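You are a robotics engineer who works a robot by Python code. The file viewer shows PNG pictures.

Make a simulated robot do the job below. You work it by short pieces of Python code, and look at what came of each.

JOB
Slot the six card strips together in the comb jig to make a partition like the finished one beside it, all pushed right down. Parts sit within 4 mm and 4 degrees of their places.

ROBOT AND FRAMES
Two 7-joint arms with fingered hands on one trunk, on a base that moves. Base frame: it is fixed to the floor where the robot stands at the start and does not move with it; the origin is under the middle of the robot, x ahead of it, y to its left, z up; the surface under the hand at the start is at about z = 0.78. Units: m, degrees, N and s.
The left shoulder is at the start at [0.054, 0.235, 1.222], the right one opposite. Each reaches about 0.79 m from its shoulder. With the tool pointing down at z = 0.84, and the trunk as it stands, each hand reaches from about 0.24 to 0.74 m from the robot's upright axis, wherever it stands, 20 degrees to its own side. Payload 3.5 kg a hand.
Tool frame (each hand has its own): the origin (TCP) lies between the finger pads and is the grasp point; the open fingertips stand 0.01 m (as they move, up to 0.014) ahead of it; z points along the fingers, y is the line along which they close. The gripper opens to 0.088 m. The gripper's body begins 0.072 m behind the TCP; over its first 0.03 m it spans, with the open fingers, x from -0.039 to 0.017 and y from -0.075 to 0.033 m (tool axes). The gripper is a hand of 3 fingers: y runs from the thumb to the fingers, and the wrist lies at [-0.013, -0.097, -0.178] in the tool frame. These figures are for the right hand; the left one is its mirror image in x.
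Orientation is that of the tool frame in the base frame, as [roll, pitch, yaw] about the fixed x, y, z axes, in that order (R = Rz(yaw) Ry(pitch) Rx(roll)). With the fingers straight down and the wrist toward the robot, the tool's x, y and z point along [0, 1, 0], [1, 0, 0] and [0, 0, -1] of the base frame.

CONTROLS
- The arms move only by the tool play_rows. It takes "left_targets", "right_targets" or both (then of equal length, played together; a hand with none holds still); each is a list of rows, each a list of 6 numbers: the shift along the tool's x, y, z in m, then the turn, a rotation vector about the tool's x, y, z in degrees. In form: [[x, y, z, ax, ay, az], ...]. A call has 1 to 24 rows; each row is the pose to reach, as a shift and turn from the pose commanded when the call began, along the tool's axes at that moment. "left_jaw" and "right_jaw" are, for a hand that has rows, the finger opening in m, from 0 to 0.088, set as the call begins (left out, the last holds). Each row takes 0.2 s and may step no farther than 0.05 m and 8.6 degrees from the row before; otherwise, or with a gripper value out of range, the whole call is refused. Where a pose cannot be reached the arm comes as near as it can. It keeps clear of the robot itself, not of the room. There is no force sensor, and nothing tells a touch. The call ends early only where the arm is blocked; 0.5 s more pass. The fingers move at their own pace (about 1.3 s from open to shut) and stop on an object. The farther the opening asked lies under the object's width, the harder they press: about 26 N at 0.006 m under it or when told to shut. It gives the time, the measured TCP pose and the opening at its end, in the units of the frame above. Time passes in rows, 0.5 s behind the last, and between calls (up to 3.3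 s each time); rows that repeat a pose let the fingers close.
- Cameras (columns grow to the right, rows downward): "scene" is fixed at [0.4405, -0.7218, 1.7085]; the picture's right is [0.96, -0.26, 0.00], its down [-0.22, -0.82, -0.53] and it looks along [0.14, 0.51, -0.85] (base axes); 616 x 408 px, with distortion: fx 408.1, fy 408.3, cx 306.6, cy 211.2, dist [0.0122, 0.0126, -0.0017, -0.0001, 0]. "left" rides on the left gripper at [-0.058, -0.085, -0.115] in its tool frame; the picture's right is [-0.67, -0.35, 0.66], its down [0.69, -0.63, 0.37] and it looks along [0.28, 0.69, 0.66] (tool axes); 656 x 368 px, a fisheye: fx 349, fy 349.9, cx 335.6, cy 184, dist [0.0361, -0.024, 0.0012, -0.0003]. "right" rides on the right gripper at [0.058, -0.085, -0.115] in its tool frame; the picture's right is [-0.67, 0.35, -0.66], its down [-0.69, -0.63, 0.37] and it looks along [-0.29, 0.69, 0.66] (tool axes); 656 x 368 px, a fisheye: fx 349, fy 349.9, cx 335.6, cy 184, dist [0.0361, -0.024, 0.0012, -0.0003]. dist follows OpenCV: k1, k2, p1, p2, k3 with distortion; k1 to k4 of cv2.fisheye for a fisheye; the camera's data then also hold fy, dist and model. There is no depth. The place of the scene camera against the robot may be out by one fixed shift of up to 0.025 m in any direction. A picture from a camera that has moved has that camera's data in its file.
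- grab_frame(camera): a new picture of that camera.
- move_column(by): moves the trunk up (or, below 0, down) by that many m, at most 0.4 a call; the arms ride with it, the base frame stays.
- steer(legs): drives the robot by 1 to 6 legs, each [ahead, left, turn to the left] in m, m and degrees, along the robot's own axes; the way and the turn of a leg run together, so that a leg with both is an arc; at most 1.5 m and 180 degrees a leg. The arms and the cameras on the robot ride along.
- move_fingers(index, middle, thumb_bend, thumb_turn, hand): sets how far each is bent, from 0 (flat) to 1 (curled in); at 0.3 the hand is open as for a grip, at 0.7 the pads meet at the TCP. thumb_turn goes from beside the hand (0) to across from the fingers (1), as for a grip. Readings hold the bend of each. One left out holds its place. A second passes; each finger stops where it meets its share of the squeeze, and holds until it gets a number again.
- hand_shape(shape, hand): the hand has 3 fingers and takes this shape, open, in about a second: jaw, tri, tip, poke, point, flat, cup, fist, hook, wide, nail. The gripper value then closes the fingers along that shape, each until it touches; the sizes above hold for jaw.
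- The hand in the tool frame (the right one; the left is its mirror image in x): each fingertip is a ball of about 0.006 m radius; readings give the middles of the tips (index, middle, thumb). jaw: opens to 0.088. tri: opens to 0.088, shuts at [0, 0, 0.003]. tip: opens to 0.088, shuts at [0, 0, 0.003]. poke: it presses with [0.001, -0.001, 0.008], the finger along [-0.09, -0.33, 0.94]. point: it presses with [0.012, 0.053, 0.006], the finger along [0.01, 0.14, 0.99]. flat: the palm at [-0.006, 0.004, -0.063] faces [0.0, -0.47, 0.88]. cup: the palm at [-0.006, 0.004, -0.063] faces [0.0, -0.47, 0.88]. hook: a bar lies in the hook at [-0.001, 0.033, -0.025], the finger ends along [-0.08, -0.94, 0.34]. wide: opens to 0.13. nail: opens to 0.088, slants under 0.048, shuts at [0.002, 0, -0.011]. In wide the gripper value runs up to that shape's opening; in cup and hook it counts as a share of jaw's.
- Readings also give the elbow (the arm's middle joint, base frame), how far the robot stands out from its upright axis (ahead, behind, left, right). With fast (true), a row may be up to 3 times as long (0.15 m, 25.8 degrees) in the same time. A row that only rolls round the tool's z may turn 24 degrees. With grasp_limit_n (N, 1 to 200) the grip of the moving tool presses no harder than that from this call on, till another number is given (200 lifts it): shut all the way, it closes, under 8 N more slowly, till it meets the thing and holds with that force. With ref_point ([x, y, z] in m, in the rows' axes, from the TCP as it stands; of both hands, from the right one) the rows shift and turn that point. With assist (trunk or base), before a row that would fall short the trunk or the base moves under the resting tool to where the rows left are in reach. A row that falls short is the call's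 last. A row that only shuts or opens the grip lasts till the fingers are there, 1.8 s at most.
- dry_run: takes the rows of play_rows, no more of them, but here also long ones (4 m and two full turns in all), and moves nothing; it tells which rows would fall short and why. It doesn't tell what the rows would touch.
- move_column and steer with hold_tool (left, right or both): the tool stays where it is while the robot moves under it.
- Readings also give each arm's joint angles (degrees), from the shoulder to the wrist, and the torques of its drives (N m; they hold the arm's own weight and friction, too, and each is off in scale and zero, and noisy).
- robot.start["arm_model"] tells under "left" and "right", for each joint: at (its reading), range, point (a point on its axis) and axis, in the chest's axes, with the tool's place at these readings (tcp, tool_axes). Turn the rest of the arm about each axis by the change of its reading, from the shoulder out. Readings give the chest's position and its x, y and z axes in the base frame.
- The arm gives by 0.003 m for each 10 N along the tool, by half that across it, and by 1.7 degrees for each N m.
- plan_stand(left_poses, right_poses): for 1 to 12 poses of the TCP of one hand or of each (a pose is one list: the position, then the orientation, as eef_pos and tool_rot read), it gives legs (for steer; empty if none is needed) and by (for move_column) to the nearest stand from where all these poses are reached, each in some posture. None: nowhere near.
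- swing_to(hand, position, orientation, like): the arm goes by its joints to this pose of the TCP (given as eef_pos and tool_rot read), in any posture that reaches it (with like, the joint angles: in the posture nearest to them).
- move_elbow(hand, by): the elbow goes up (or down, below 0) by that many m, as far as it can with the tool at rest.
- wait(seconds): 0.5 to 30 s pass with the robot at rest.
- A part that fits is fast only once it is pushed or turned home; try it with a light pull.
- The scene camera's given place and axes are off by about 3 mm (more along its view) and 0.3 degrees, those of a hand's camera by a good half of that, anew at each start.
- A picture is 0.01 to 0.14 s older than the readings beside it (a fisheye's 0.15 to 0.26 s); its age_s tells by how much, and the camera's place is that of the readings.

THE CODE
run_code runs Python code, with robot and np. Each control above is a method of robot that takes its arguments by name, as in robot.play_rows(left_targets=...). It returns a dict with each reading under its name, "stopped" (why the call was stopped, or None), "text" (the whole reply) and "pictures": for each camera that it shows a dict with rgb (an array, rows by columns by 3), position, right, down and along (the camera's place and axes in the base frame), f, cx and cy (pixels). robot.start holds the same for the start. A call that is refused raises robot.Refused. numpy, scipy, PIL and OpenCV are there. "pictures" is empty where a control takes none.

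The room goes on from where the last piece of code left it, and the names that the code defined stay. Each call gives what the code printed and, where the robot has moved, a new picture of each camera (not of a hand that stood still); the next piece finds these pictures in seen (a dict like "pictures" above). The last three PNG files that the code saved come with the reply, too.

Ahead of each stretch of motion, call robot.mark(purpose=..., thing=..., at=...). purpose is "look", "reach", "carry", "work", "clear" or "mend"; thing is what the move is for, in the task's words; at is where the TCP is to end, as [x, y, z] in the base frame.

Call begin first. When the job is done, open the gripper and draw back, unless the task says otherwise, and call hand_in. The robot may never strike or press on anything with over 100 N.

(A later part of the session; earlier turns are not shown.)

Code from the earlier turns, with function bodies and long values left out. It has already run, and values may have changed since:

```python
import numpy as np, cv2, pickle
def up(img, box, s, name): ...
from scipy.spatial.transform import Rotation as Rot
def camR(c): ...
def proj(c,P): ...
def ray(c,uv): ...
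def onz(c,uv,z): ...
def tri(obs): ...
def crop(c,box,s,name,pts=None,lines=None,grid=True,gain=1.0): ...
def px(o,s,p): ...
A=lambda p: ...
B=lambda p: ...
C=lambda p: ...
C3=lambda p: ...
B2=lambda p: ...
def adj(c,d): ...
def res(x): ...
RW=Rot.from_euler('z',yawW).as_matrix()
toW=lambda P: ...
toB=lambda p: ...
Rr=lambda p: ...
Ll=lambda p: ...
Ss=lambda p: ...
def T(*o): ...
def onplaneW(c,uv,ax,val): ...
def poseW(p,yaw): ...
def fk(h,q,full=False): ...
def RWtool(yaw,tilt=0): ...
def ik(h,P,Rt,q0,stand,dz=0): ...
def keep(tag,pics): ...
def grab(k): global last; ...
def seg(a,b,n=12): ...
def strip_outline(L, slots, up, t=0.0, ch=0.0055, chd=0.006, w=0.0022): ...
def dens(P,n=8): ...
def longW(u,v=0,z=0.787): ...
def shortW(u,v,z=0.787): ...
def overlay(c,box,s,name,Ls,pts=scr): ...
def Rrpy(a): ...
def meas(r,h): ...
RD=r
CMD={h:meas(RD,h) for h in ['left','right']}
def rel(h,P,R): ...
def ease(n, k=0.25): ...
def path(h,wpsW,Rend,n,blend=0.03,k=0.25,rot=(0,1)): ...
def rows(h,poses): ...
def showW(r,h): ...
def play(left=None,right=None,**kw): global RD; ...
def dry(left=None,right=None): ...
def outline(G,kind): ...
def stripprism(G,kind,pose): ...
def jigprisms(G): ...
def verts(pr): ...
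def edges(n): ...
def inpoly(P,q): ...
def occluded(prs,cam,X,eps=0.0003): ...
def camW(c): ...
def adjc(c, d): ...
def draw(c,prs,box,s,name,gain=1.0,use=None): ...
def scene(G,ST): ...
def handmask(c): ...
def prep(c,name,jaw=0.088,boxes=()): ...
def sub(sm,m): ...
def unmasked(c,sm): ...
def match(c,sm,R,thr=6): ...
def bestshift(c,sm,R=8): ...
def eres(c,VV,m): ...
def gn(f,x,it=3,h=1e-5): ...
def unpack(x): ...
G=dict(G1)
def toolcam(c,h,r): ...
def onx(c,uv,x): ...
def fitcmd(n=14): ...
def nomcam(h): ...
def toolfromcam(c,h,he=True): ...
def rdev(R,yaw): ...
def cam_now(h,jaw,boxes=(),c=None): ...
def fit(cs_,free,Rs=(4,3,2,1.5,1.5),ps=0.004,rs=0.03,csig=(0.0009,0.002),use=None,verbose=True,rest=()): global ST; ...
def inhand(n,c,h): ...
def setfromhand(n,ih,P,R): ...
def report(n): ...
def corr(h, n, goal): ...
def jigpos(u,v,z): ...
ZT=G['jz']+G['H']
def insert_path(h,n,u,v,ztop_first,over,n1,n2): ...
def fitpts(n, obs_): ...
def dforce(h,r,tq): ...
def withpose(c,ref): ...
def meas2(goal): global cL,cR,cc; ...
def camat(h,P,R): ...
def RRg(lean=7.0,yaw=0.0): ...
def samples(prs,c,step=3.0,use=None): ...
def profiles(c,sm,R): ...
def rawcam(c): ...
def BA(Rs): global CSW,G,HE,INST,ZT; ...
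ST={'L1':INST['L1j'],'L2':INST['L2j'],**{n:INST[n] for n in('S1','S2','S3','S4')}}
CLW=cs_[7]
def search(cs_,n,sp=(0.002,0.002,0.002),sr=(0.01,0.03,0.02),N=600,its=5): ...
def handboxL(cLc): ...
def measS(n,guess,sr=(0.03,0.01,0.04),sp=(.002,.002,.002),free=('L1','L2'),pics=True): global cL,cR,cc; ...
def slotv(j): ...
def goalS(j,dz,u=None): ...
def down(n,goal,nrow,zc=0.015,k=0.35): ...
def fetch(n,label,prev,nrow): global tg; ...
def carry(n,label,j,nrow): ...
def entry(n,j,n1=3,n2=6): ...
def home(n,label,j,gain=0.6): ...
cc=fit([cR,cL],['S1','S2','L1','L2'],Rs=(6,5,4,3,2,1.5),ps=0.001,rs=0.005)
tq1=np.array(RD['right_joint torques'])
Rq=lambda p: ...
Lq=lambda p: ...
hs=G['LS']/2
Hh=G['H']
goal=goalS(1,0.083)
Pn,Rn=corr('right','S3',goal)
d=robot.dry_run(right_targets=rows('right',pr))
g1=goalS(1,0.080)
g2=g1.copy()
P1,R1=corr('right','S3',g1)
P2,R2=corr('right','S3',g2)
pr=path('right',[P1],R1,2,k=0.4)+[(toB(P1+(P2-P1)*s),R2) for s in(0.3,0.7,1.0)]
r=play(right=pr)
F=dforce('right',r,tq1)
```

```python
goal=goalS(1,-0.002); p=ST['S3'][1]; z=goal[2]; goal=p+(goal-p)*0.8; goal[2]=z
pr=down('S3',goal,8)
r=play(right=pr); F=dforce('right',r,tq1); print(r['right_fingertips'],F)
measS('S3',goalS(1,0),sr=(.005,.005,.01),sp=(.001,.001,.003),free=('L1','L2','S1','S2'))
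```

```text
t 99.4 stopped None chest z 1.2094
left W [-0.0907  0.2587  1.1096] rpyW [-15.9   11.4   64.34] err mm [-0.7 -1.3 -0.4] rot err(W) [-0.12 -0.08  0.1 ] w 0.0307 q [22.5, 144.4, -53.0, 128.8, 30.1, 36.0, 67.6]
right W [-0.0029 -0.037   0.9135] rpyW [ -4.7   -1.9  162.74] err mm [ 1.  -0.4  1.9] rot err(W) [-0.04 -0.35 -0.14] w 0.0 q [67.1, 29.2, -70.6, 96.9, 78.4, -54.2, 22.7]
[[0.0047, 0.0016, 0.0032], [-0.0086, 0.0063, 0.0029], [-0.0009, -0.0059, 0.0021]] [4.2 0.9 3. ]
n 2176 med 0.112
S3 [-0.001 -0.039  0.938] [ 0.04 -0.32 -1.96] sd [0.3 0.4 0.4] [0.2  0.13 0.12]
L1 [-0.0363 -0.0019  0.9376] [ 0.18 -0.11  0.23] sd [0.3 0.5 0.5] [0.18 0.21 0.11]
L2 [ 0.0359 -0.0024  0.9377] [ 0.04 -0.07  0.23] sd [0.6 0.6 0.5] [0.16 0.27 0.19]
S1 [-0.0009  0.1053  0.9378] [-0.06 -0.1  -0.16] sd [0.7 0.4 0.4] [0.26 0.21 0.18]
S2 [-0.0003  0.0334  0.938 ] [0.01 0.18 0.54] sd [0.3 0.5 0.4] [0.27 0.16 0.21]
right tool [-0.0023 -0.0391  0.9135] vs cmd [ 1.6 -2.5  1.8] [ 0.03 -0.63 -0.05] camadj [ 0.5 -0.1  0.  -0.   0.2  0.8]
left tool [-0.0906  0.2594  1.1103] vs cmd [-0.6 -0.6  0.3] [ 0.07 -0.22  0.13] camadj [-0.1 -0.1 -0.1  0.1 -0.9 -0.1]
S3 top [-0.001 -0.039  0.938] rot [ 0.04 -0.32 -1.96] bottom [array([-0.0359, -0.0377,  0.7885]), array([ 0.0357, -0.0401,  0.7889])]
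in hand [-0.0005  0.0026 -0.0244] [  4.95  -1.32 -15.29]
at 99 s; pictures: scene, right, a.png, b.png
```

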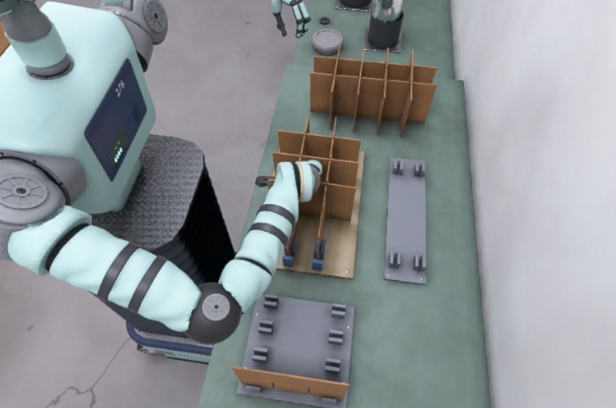

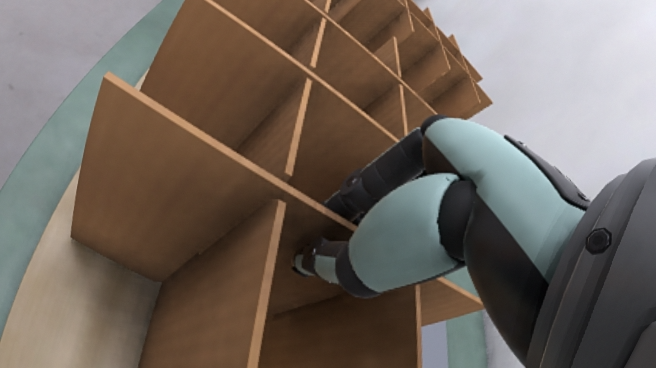

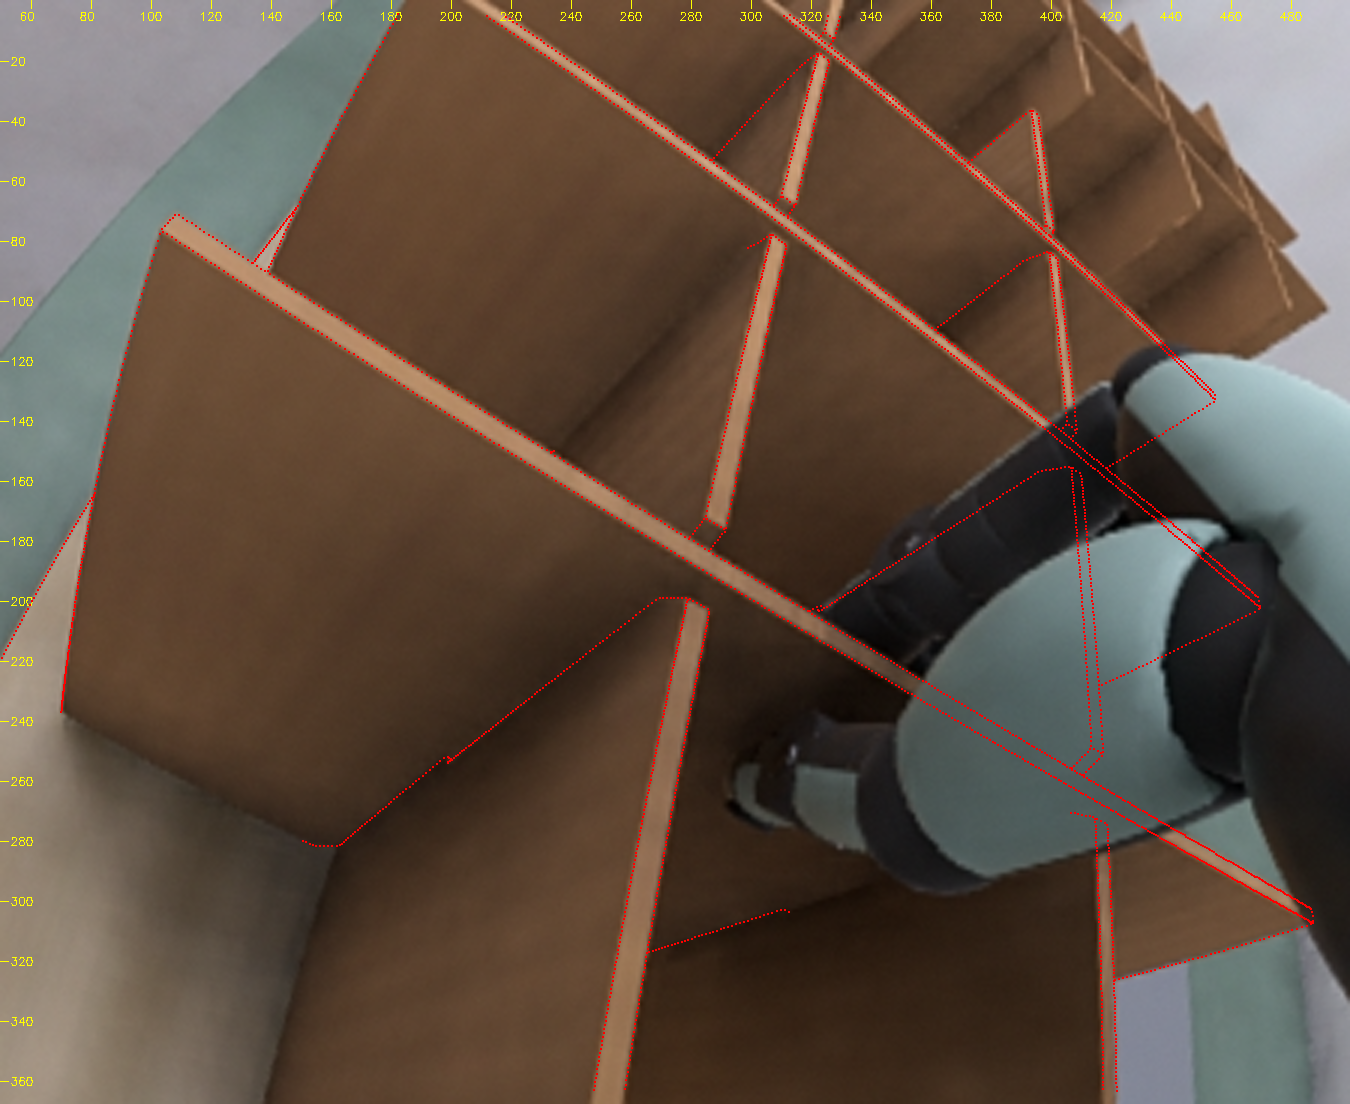

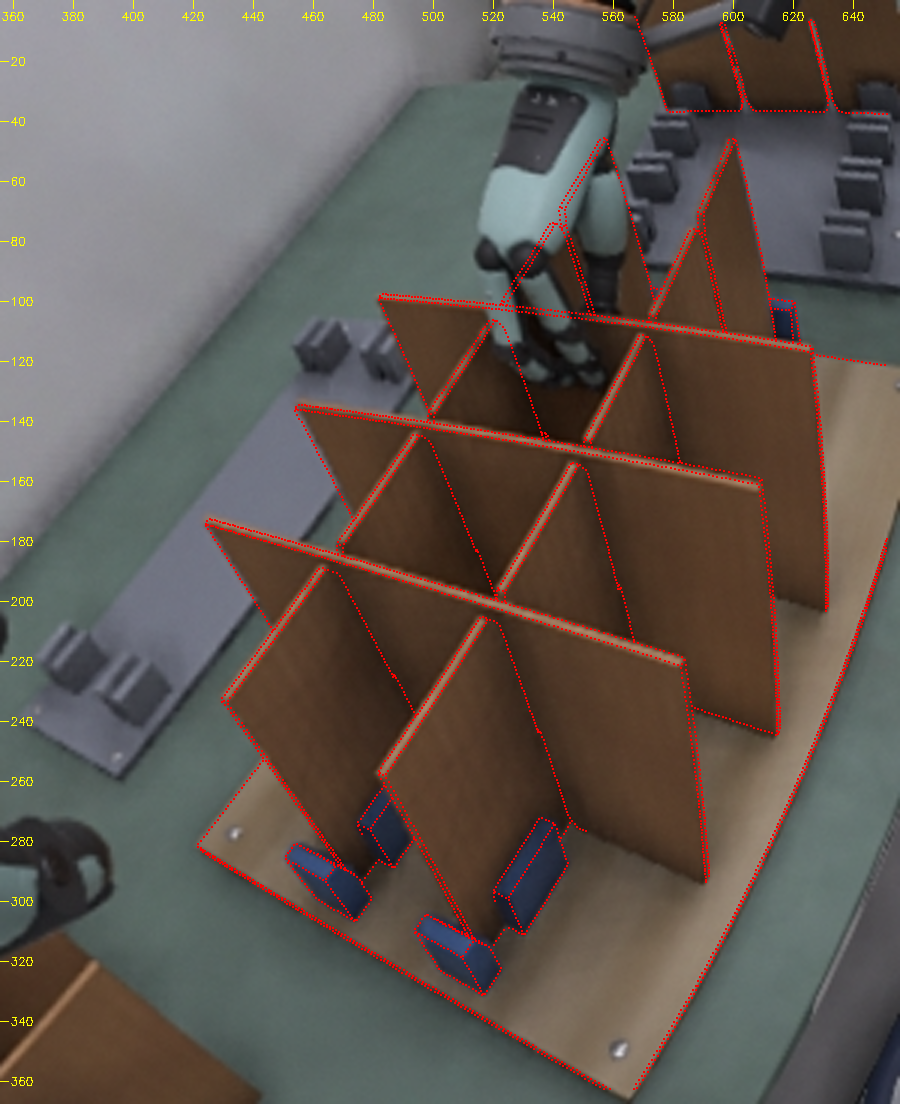

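```python
Pc,Rc=CMD['right']; Rn=RW@Rot.from_euler('z',3.2,degrees=True).as_matrix()@RW.T@Rc
pr=path('right',[toW(Pc)+[0.0008,0,0.0005]],Rn,3,k=0.4)
robot.mark(purpose='work',thing='third short card strip square',at=list(pr[-1][0]))
r=play(right=pr); F=dforce('right',r,tq1); print(r['right_fingertips'],F)
measS('S3',goalS(1,0),sr=(.005,.005,.02),sp=(.001,.001,.001),free=('L1','L2','S1','S2'))
```

```text
t 100.3 stopped None chest z 1.2093
left W [-0.0909  0.2586  1.1098] rpyW [-15.9   11.4   64.34] err mm [-0.9 -1.4 -0.2] rot err(W) [-0.12 -0.08  0.1 ] w 0.0307 q [22.5, 144.4, -53.0, 128.8, 30.1, 36.0, 67.6]
right W [-0.0026 -0.0372  0.9134] rpyW [ -4.6   -2.3  165.84] err mm [ 0.5 -0.6  1.3] rot err(W) [-0.02  0.06 -0.24] w 0.0 q [67.7, 29.1, -70.7, 95.1, 83.2, -53.5, 16.4]
[[0.0047, 0.0016, 0.0032], [-0.0086, 0.0063, 0.0029], [-0.0001, -0.0053, 0.0025]] [ 2.1 -0.4  4.4]
n 2275 med 0.093
S3 [-0.0004 -0.0386  0.9379] [ 0.12 -0.07 -1.86] sd [0.3 0.4 0.4] [0.15 0.12 0.11]
L1 [-0.036  -0.0016  0.9378] [ 0.22 -0.12  0.26] sd [0.3 0.5 0.5] [0.17 0.2  0.1 ]
L2 [ 0.0359 -0.0025  0.9379] [ 0.1  -0.07  0.24] sd [0.5 0.6 0.5] [0.16 0.26 0.17]
S1 [-0.0012  0.1055  0.938 ] [ 0.09 -0.14 -0.41] sd [0.6 0.3 0.4] [0.18 0.21 0.17]
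S2 [-0.0001  0.0338  0.9379] [0.14 0.21 0.06] sd [0.3 0.4 0.4] [0.25 0.15 0.2 ]
right tool [-0.0017 -0.0387  0.9132] vs cmd [ 1.4 -2.1  1.1] [ 0.12 -0.28 -0.72] camadj [ 0.3 -0.1  0.2 -0.3  0.5  0.9]
left tool [-0.0902  0.2594  1.1101] vs cmd [-0.2 -0.6  0.1] [ 0.04 -0.18  0.11] camadj [-0.   0.1  0.2  0.2 -0.4 -0.3]
S3 top [-0.0004 -0.0386  0.9379] rot [ 0.12 -0.07 -1.86] bottom [array([-0.036 , -0.0371,  0.7886]), array([ 0.0356, -0.0394,  0.7886])]
in hand [-0.0003  0.0025 -0.0245] [  4.89  -1.51 -12.86]
at 100 s; pictures: scene, right, a.png, b.png
```

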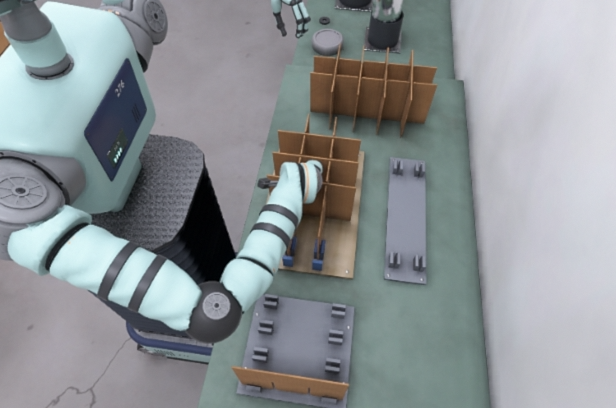

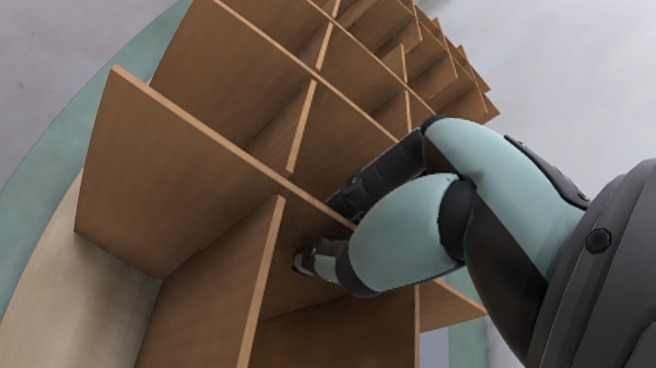

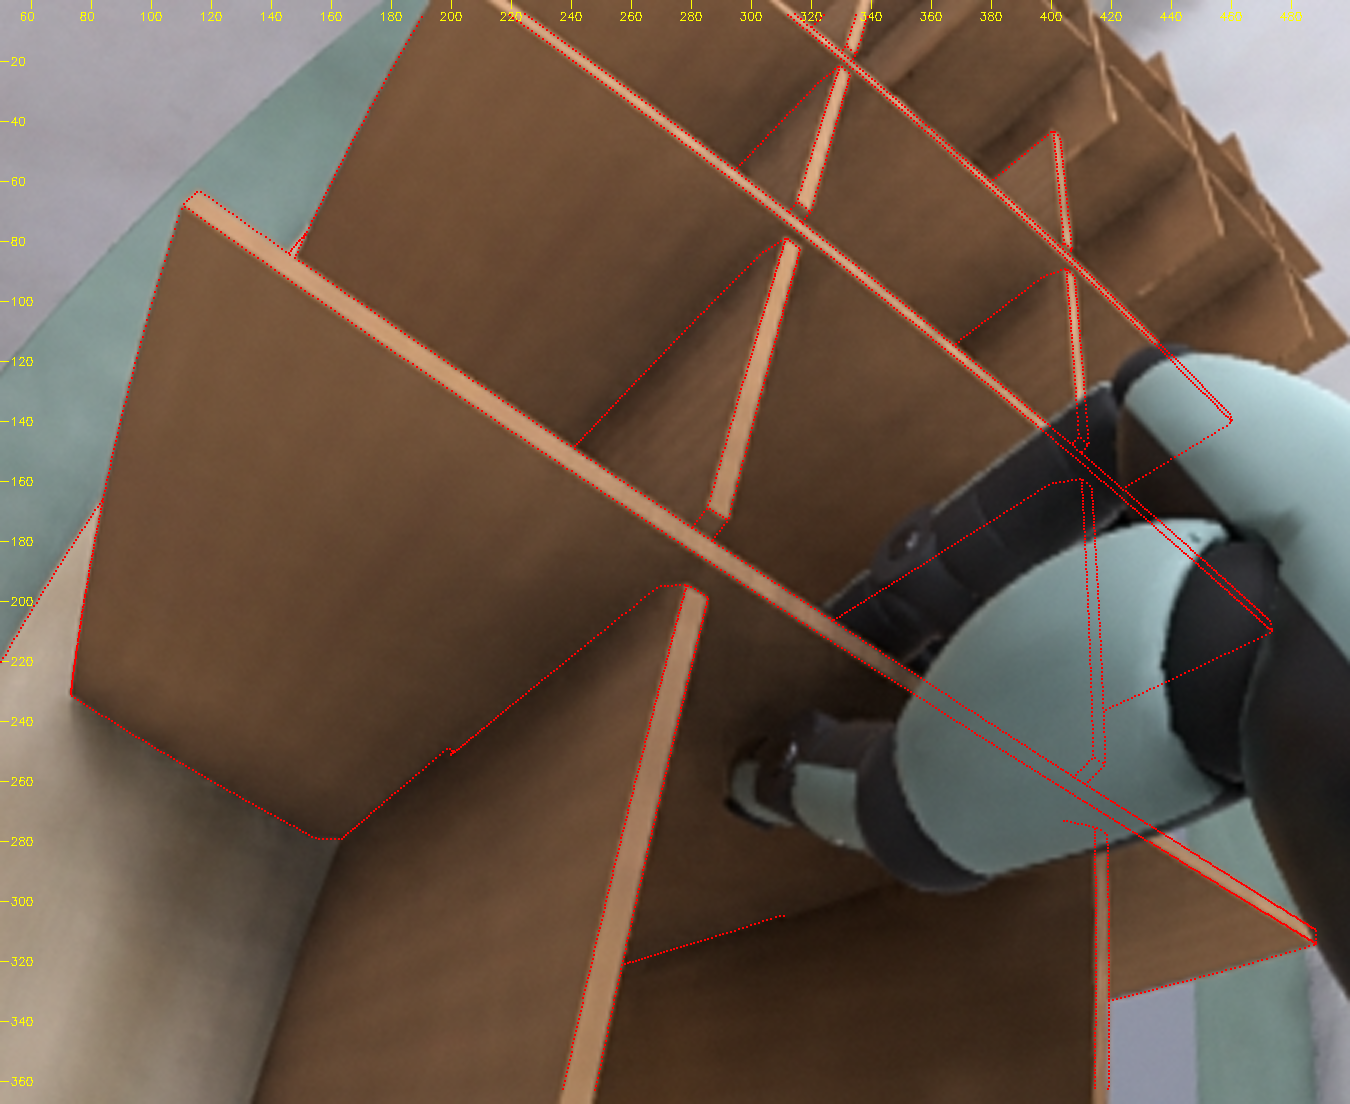

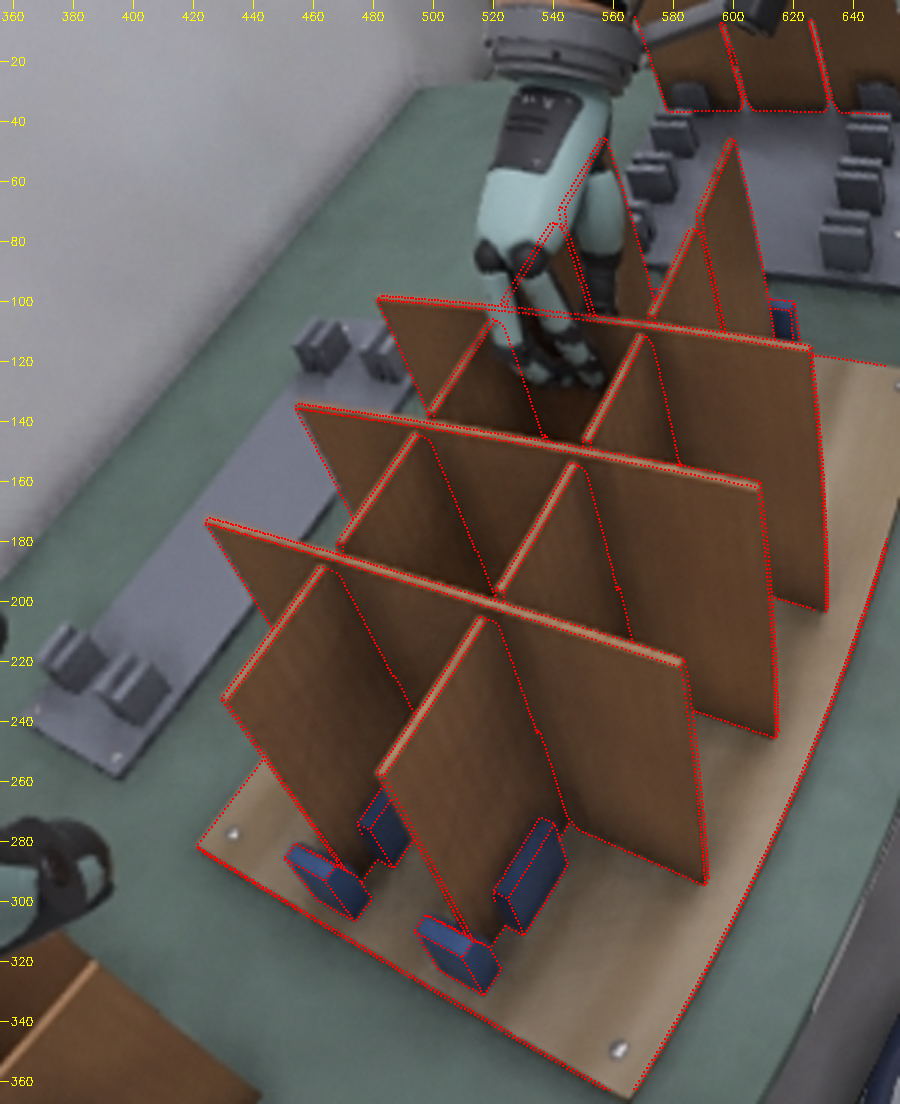

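```python
Rhov=RW@Rot.from_euler('z',-1.2,degrees=True).as_matrix()@Rot.from_euler('y',1.2,degrees=True).as_matrix()@RW.T@RRg(8.0)
Pc,Rc=CMD['right']; p0=toW(Pc); s=ST['S4'][1]
tg=(s[0]-0.0019,s[1]-0.0013,0.9135)
pr=path('right',[(p0[0],p0[1],0.995),(tg[0],tg[1],0.995),tg],RRg(),23,blend=[0.04,0.04],k=0.35,rot=(0.1,0.8))
d=robot.dry_run(right_targets=rows('right',pr)); print(d['text'][:40]); assert 'every row is in reach' in d['text']
robot.mark(purpose='clear',thing='third short card strip',at=list(toB(p0+[0,0,0.05])))
play(right=[CMD['right']],right_jaw=0.024)
robot.mark(purpose='reach',thing='fourth short card strip',at=list(toB(tg)))
r=play(right=pr); print(r['right_fingertips'])
cR=cam_now('right',0.03); cL=withpose(cam_now('left',0.036),CLW); handboxL(cL)
cc=fit([cR,cL],['S1','S2','S3','L1','L2'],Rs=(6,5,4,3,2,1.5),ps=0.001,rs=0.008)
draw(cc[0],scene(G,ST),(0,0,500,368),3,'a.png'); draw(cc[1],scene(G,ST),(356,0,656,368),3,'b.png')
```

```text
every row is in reach
right fingertips a
t 101.6 stopped None chest z 1.2093
left W [-0.0908  0.2587  1.1098] rpyW [-15.9   11.4   64.34] err mm [-0.8 -1.3 -0.2] rot err(W) [-0.12 -0.08  0.1 ] w 0.0307 q [22.5, 144.4, -53.0, 128.8, 30.1, 36.1, 67.6]
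right W [-0.002  -0.0377  0.9101] rpyW [ -4.5   -2.3  165.94] err mm [ 1.1 -1.2 -2. ] rot err(W) [-0.12  0.08 -0.14] w 0.0218 q [67.6, 29.0, -70.7, 95.1, 83.2, -53.5, 16.3]
t 107.1 stopped None chest z 1.2085
left W [-0.0902  0.2573  1.1115] rpyW [-15.9   11.2   64.34] err mm [-0.2 -2.7  1.5] rot err(W) [ 0.06 -0.17  0.1 ] w 0.0307 q [22.5, 144.6, -53.0, 128.7, 30.0, 36.3, 67.7]
right W [ 0.0202 -0.4653  0.9131] rpyW [ -6.9    0.1  179.94] err mm [ 0.1  1.1 -0.4] rot err(W) [-0.1  -0.1  -0.06] w 0.022 q [40.3, 72.6, -45.2, 81.1, 149.5, -84.3, -63.8]
[[0.0052, 0.0188, 0.0048], [-0.0089, 0.0178, 0.0025], [0.0003, -0.018, 0.0029]]
n 2628 med 0.099
S1 [-0.0013  0.1057  0.9381] [ 0.1  -0.2  -0.53] sd [0.7 0.5 0.7] [0.21 0.34 0.22]
S2 [-0.0005  0.0338  0.9378] [ 0.22  0.06 -0.31] sd [0.7 0.6 0.7] [0.29 0.35 0.29]
S3 [-0.0004 -0.0381  0.9379] [ 0.13 -0.1  -1.62] sd [0.4 0.6 0.5] [0.31 0.24 0.3 ]
L1 [-0.0357 -0.001   0.938 ] [ 0.12 -0.    0.14] sd [0.4 0.6 0.7] [0.29 0.27 0.14]
L2 [ 0.036  -0.0024  0.9381] [ 0.04 -0.04  0.09] sd [0.5 0.6 0.7] [0.27 0.32 0.18]
right tool [ 0.0202 -0.4661  0.9133] vs cmd [ 0.   0.3 -0.2] [-0.05 -0.24  0.01] camadj [-0.7 -0.6 -0.8  2.   1.5  2.6]
left tool [-0.0895  0.2586  1.1104] vs cmd [ 0.5 -1.4  0.4] [ 0.05 -0.13  0.04] camadj [ 0.5 -0.6  0.3  0.3  0.5  0.1]
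at 107 s; pictures: scene, right, a.png, b.png
```

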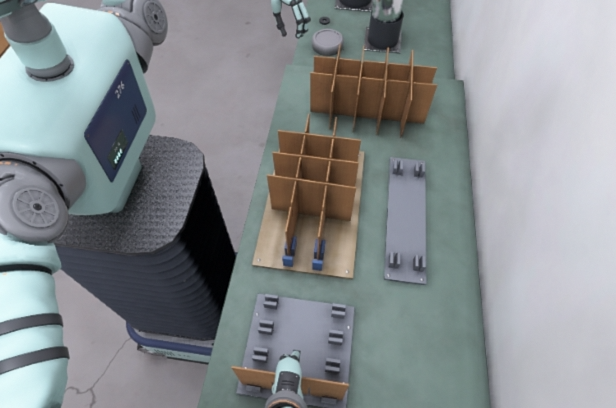

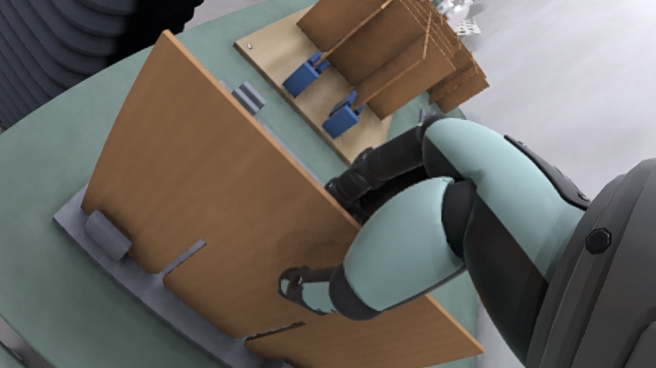

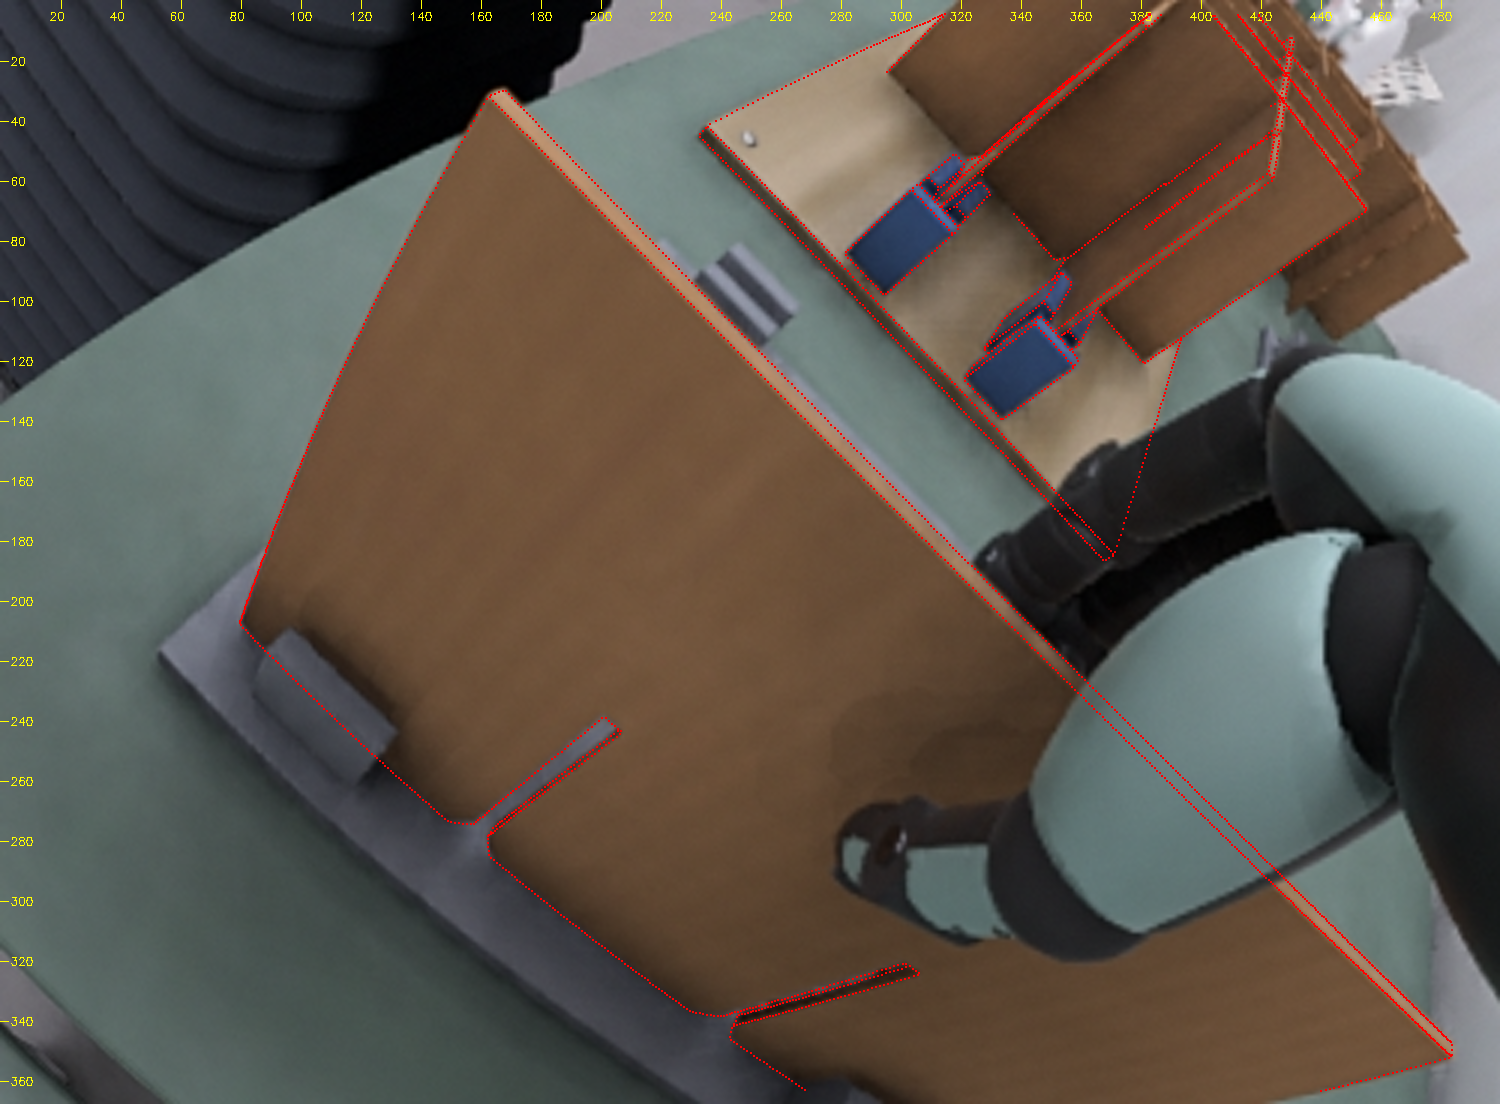

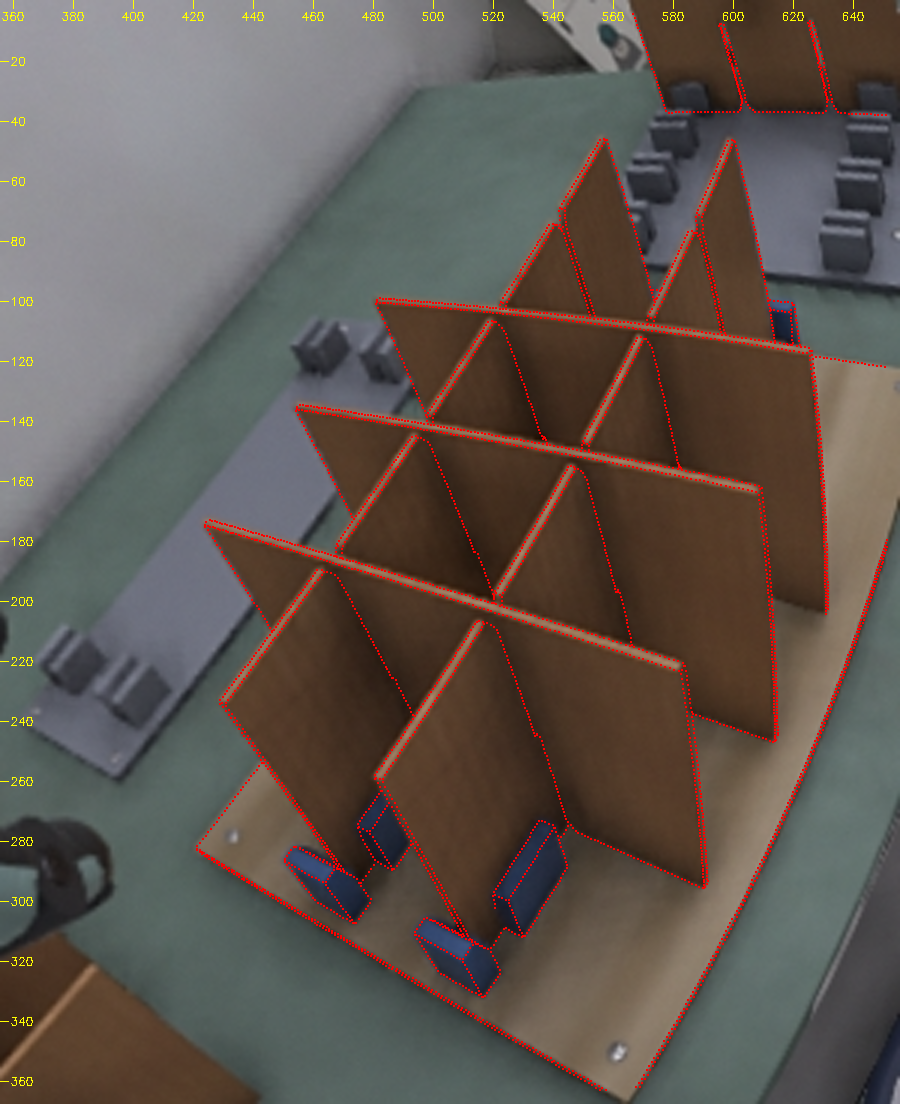

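```python
carry('S4','fourth short card strip',0,21)
```

```text
t 108.4 stopped None chest z 1.2085
left W [-0.0903  0.2574  1.1115] rpyW [-15.9   11.2   64.34] err mm [-0.3 -2.6  1.5] rot err(W) [ 0.06 -0.17  0.1 ] w 0.0307 q [22.5, 144.6, -53.0, 128.7, 30.0, 36.3, 67.7]
right W [ 0.0201 -0.4653  0.9133] rpyW [ -6.9    0.1  179.94] err mm [-0.   1.1 -0.2] rot err(W) [-0.1  -0.1  -0.06] w 0.0001 q [40.3, 72.6, -45.2, 81.1, 149.5, -84.3, -63.8]
[[0.0063, 0.0045, 0.0041], [-0.0082, 0.0052, 0.0032], [-0.0002, -0.0058, 0.0029]]
every row is in reach
right fingertips a
t 113.7 stopped None chest z 1.2096
left W [-0.091   0.2594  1.1101] rpyW [-16.    11.4   64.24] err mm [-1.  -0.6  0.1] rot err(W) [-0.16 -0.17  0.02] w 0.0307 q [23.1, 144.0, -53.4, 128.8, 29.3, 35.7, 68.4]
right W [-0.0021 -0.11    1.075 ] rpyW [ -8.    -1.3  178.84] err mm [ 0.5 -1.8  0.5] rot err(W) [0.   0.1  0.04] w 0.0001 q [77.8, 46.7, -59.0, 104.9, 119.3, -65.7, -1.3]
[[0.0053, 0.0028, 0.0039], [-0.008, 0.0058, 0.003], [0.0001, -0.0049, 0.0015]]
n 2494 med 0.086
S4 [ 0.0013 -0.1067  1.1002] [0.46 0.33 5.41] sd [0.4 0.4 0.3] [0.11 0.1  0.11]
L1 [-0.0357 -0.0007  0.9381] [0.11 0.01 0.16] sd [0.3 0.6 0.6] [0.22 0.16 0.09]
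L2 [ 0.0361 -0.0025  0.9381] [ 0.06 -0.04  0.19] sd [0.4 0.4 0.6] [0.21 0.17 0.12]
right tool [-0.0009 -0.1077  1.0748] vs cmd [1.7 0.5 0.3] [-0.03 -0.06  0.19] camadj [-0.   0.1  0.1  0.1  0.1 -0.3]
left tool [-0.0893  0.2596  1.1099] vs cmd [ 0.7 -0.4 -0.1] [-0.   -0.1   0.07] camadj [-0.   0.1  0.2 -0.1  0.2 -0.4]
S4 top [ 0.0013 -0.1067  1.1002] rot [0.46 0.33 5.41] bottom [array([-0.0352, -0.1089,  0.9511]), array([ 0.0361, -0.1022,  0.9507])]
in hand [-0.0018  0.0046 -0.0251] [ 7.57 -0.36 -6.47]
[array([-0.0354, -0.1082,  0.9379]), array([ 0.0364, -0.11  ,  0.938 ])]
at 114 s; pictures: scene, right, a.png, b.png
```

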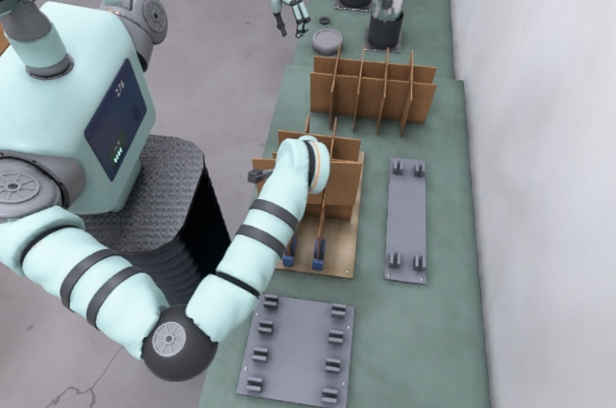

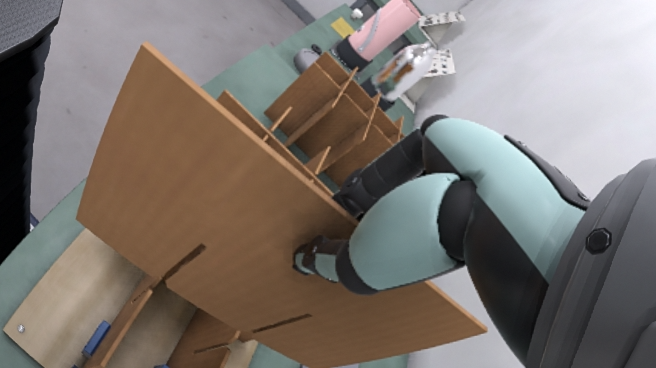

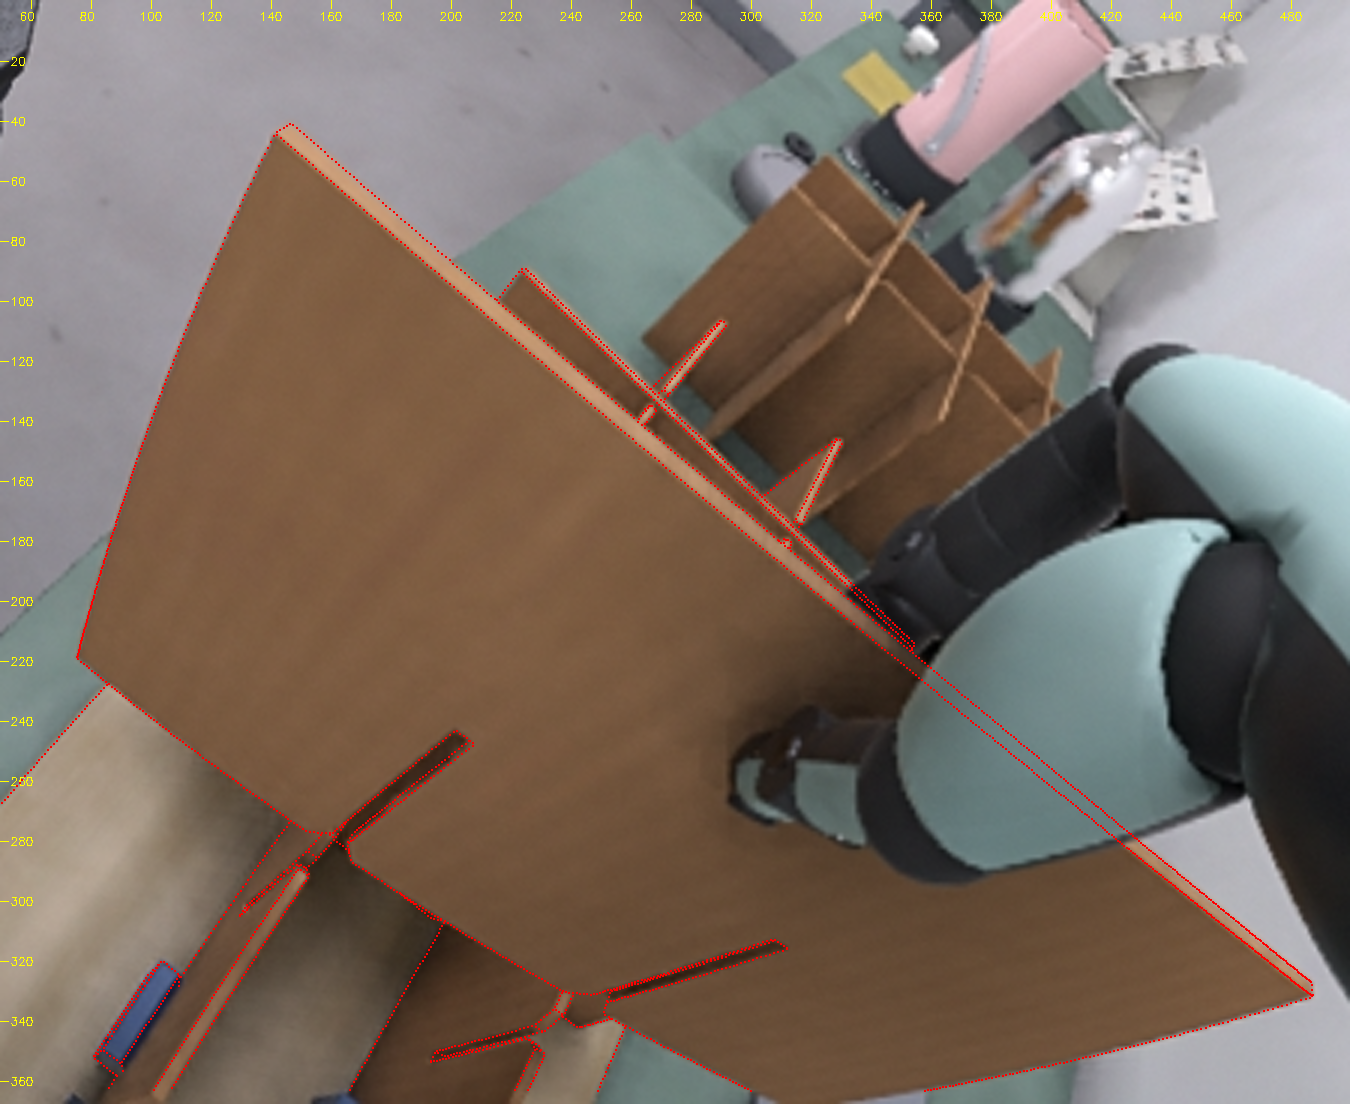

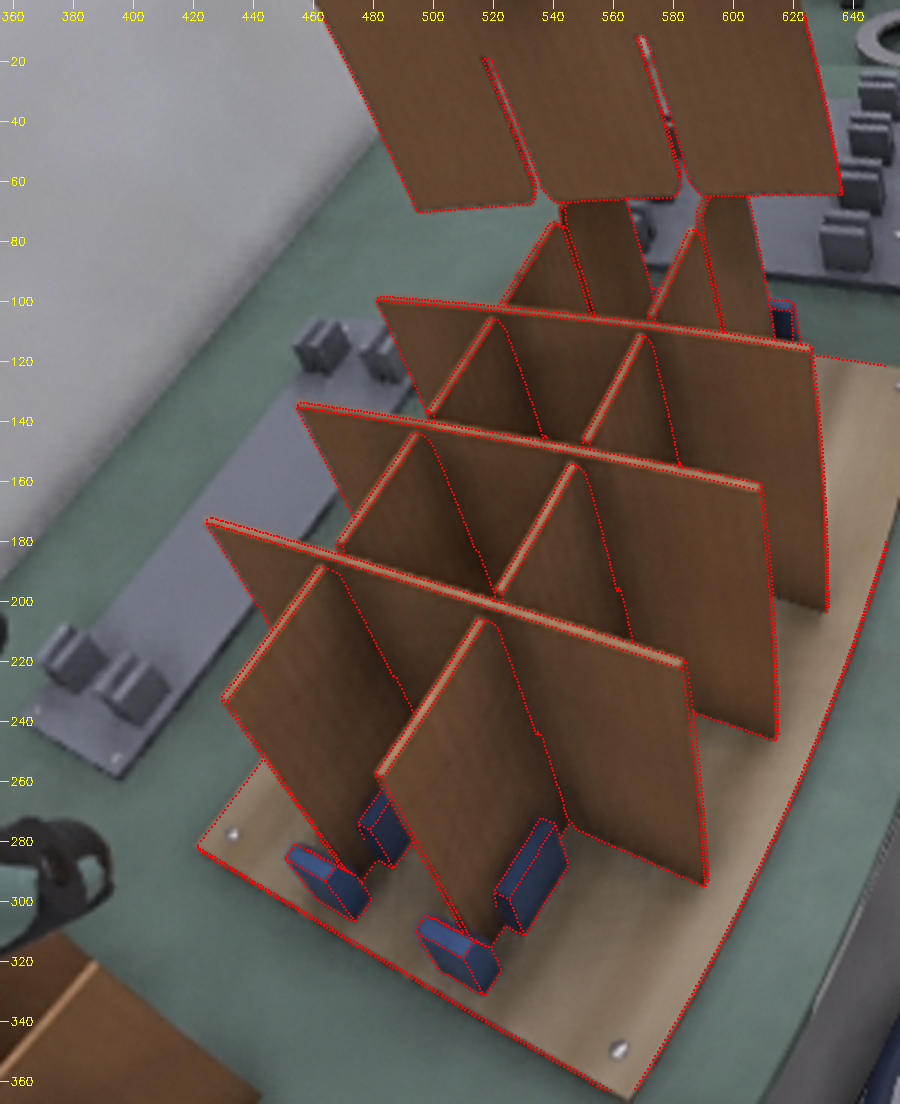

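```python
pr,goal=entry('S4',0,n1=4)
tq1=np.array(RD['right_joint torques'])
robot.mark(purpose='work',thing='fourth short card strip into the slots',at=list(pr[-1][0]))
r=play(right=pr); print(r['right_fingertips'],dforce('right',r,tq1))
measS('S4',goal+[0,0,0,0,0,0.05],sr=(.015,.01,.08),sp=(.001,.0015,.002)); print(slotv(0))
```

```text
t 116.0 stopped None chest z 1.2114
left W [-0.091   0.2594  1.1101] rpyW [-16.    11.4   64.24] err mm [-1.  -0.6  0.1] rot err(W) [-0.16 -0.17  0.02] w 0.0307 q [23.0, 143.8, -53.4, 128.8, 29.3, 35.5, 68.3]
right W [-0.0028 -0.1103  0.9951] rpyW [ -7.4   -0.8  173.14] err mm [ 0.6  0.1 -1.2] rot err(W) [-0.17 -0.02  0.38] w 0.0001 q [70.3, 45.7, -64.4, 107.0, 102.8, -56.5, 2.4]
[[0.0053, 0.0036, 0.004], [-0.008, 0.0058, 0.003], [0.0001, -0.0049, 0.0015]] [ 0.6 -0.4  0.2]
n 2541 med 0.097
S4 [ 0.0004 -0.1103  1.023 ] [ 0.3   0.02 -1.98] sd [0.3 0.4 0.3] [0.12 0.1  0.11]
L1 [-0.0358 -0.0006  0.9381] [ 0.15 -0.04  0.21] sd [0.3 0.5 0.6] [0.23 0.14 0.09]
L2 [ 0.0359 -0.0026  0.9379] [ 0.08 -0.04  0.23] sd [0.4 0.5 0.6] [0.21 0.17 0.14]
right tool [-0.0014 -0.111   0.9976] vs cmd [ 2.  -0.6  1.3] [-0.09 -0.11  0.33] camadj [ 0.   0.1 -0.1  0.5 -0.3 -0.1]
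left tool [-0.0893  0.2595  1.1099] vs cmd [ 0.7 -0.5 -0.1] [ 0.01 -0.1   0.07] camadj [ 0.1  0.1  0.2  0.   0.2 -0.2]
S4 top [ 0.0004 -0.1103  1.023 ] rot [ 0.3   0.02 -1.98] bottom [array([-0.0354, -0.1083,  0.8737]), array([ 0.0362, -0.1107,  0.8737])]
in hand [-0.0014  0.0043 -0.0251] [ 7.22 -0.37 -4.97]
[array([-0.0354, -0.1082,  0.9378]), array([ 0.0363, -0.1101,  0.9378])]
at 116 s; pictures: scene, right, a.png, b.png
```

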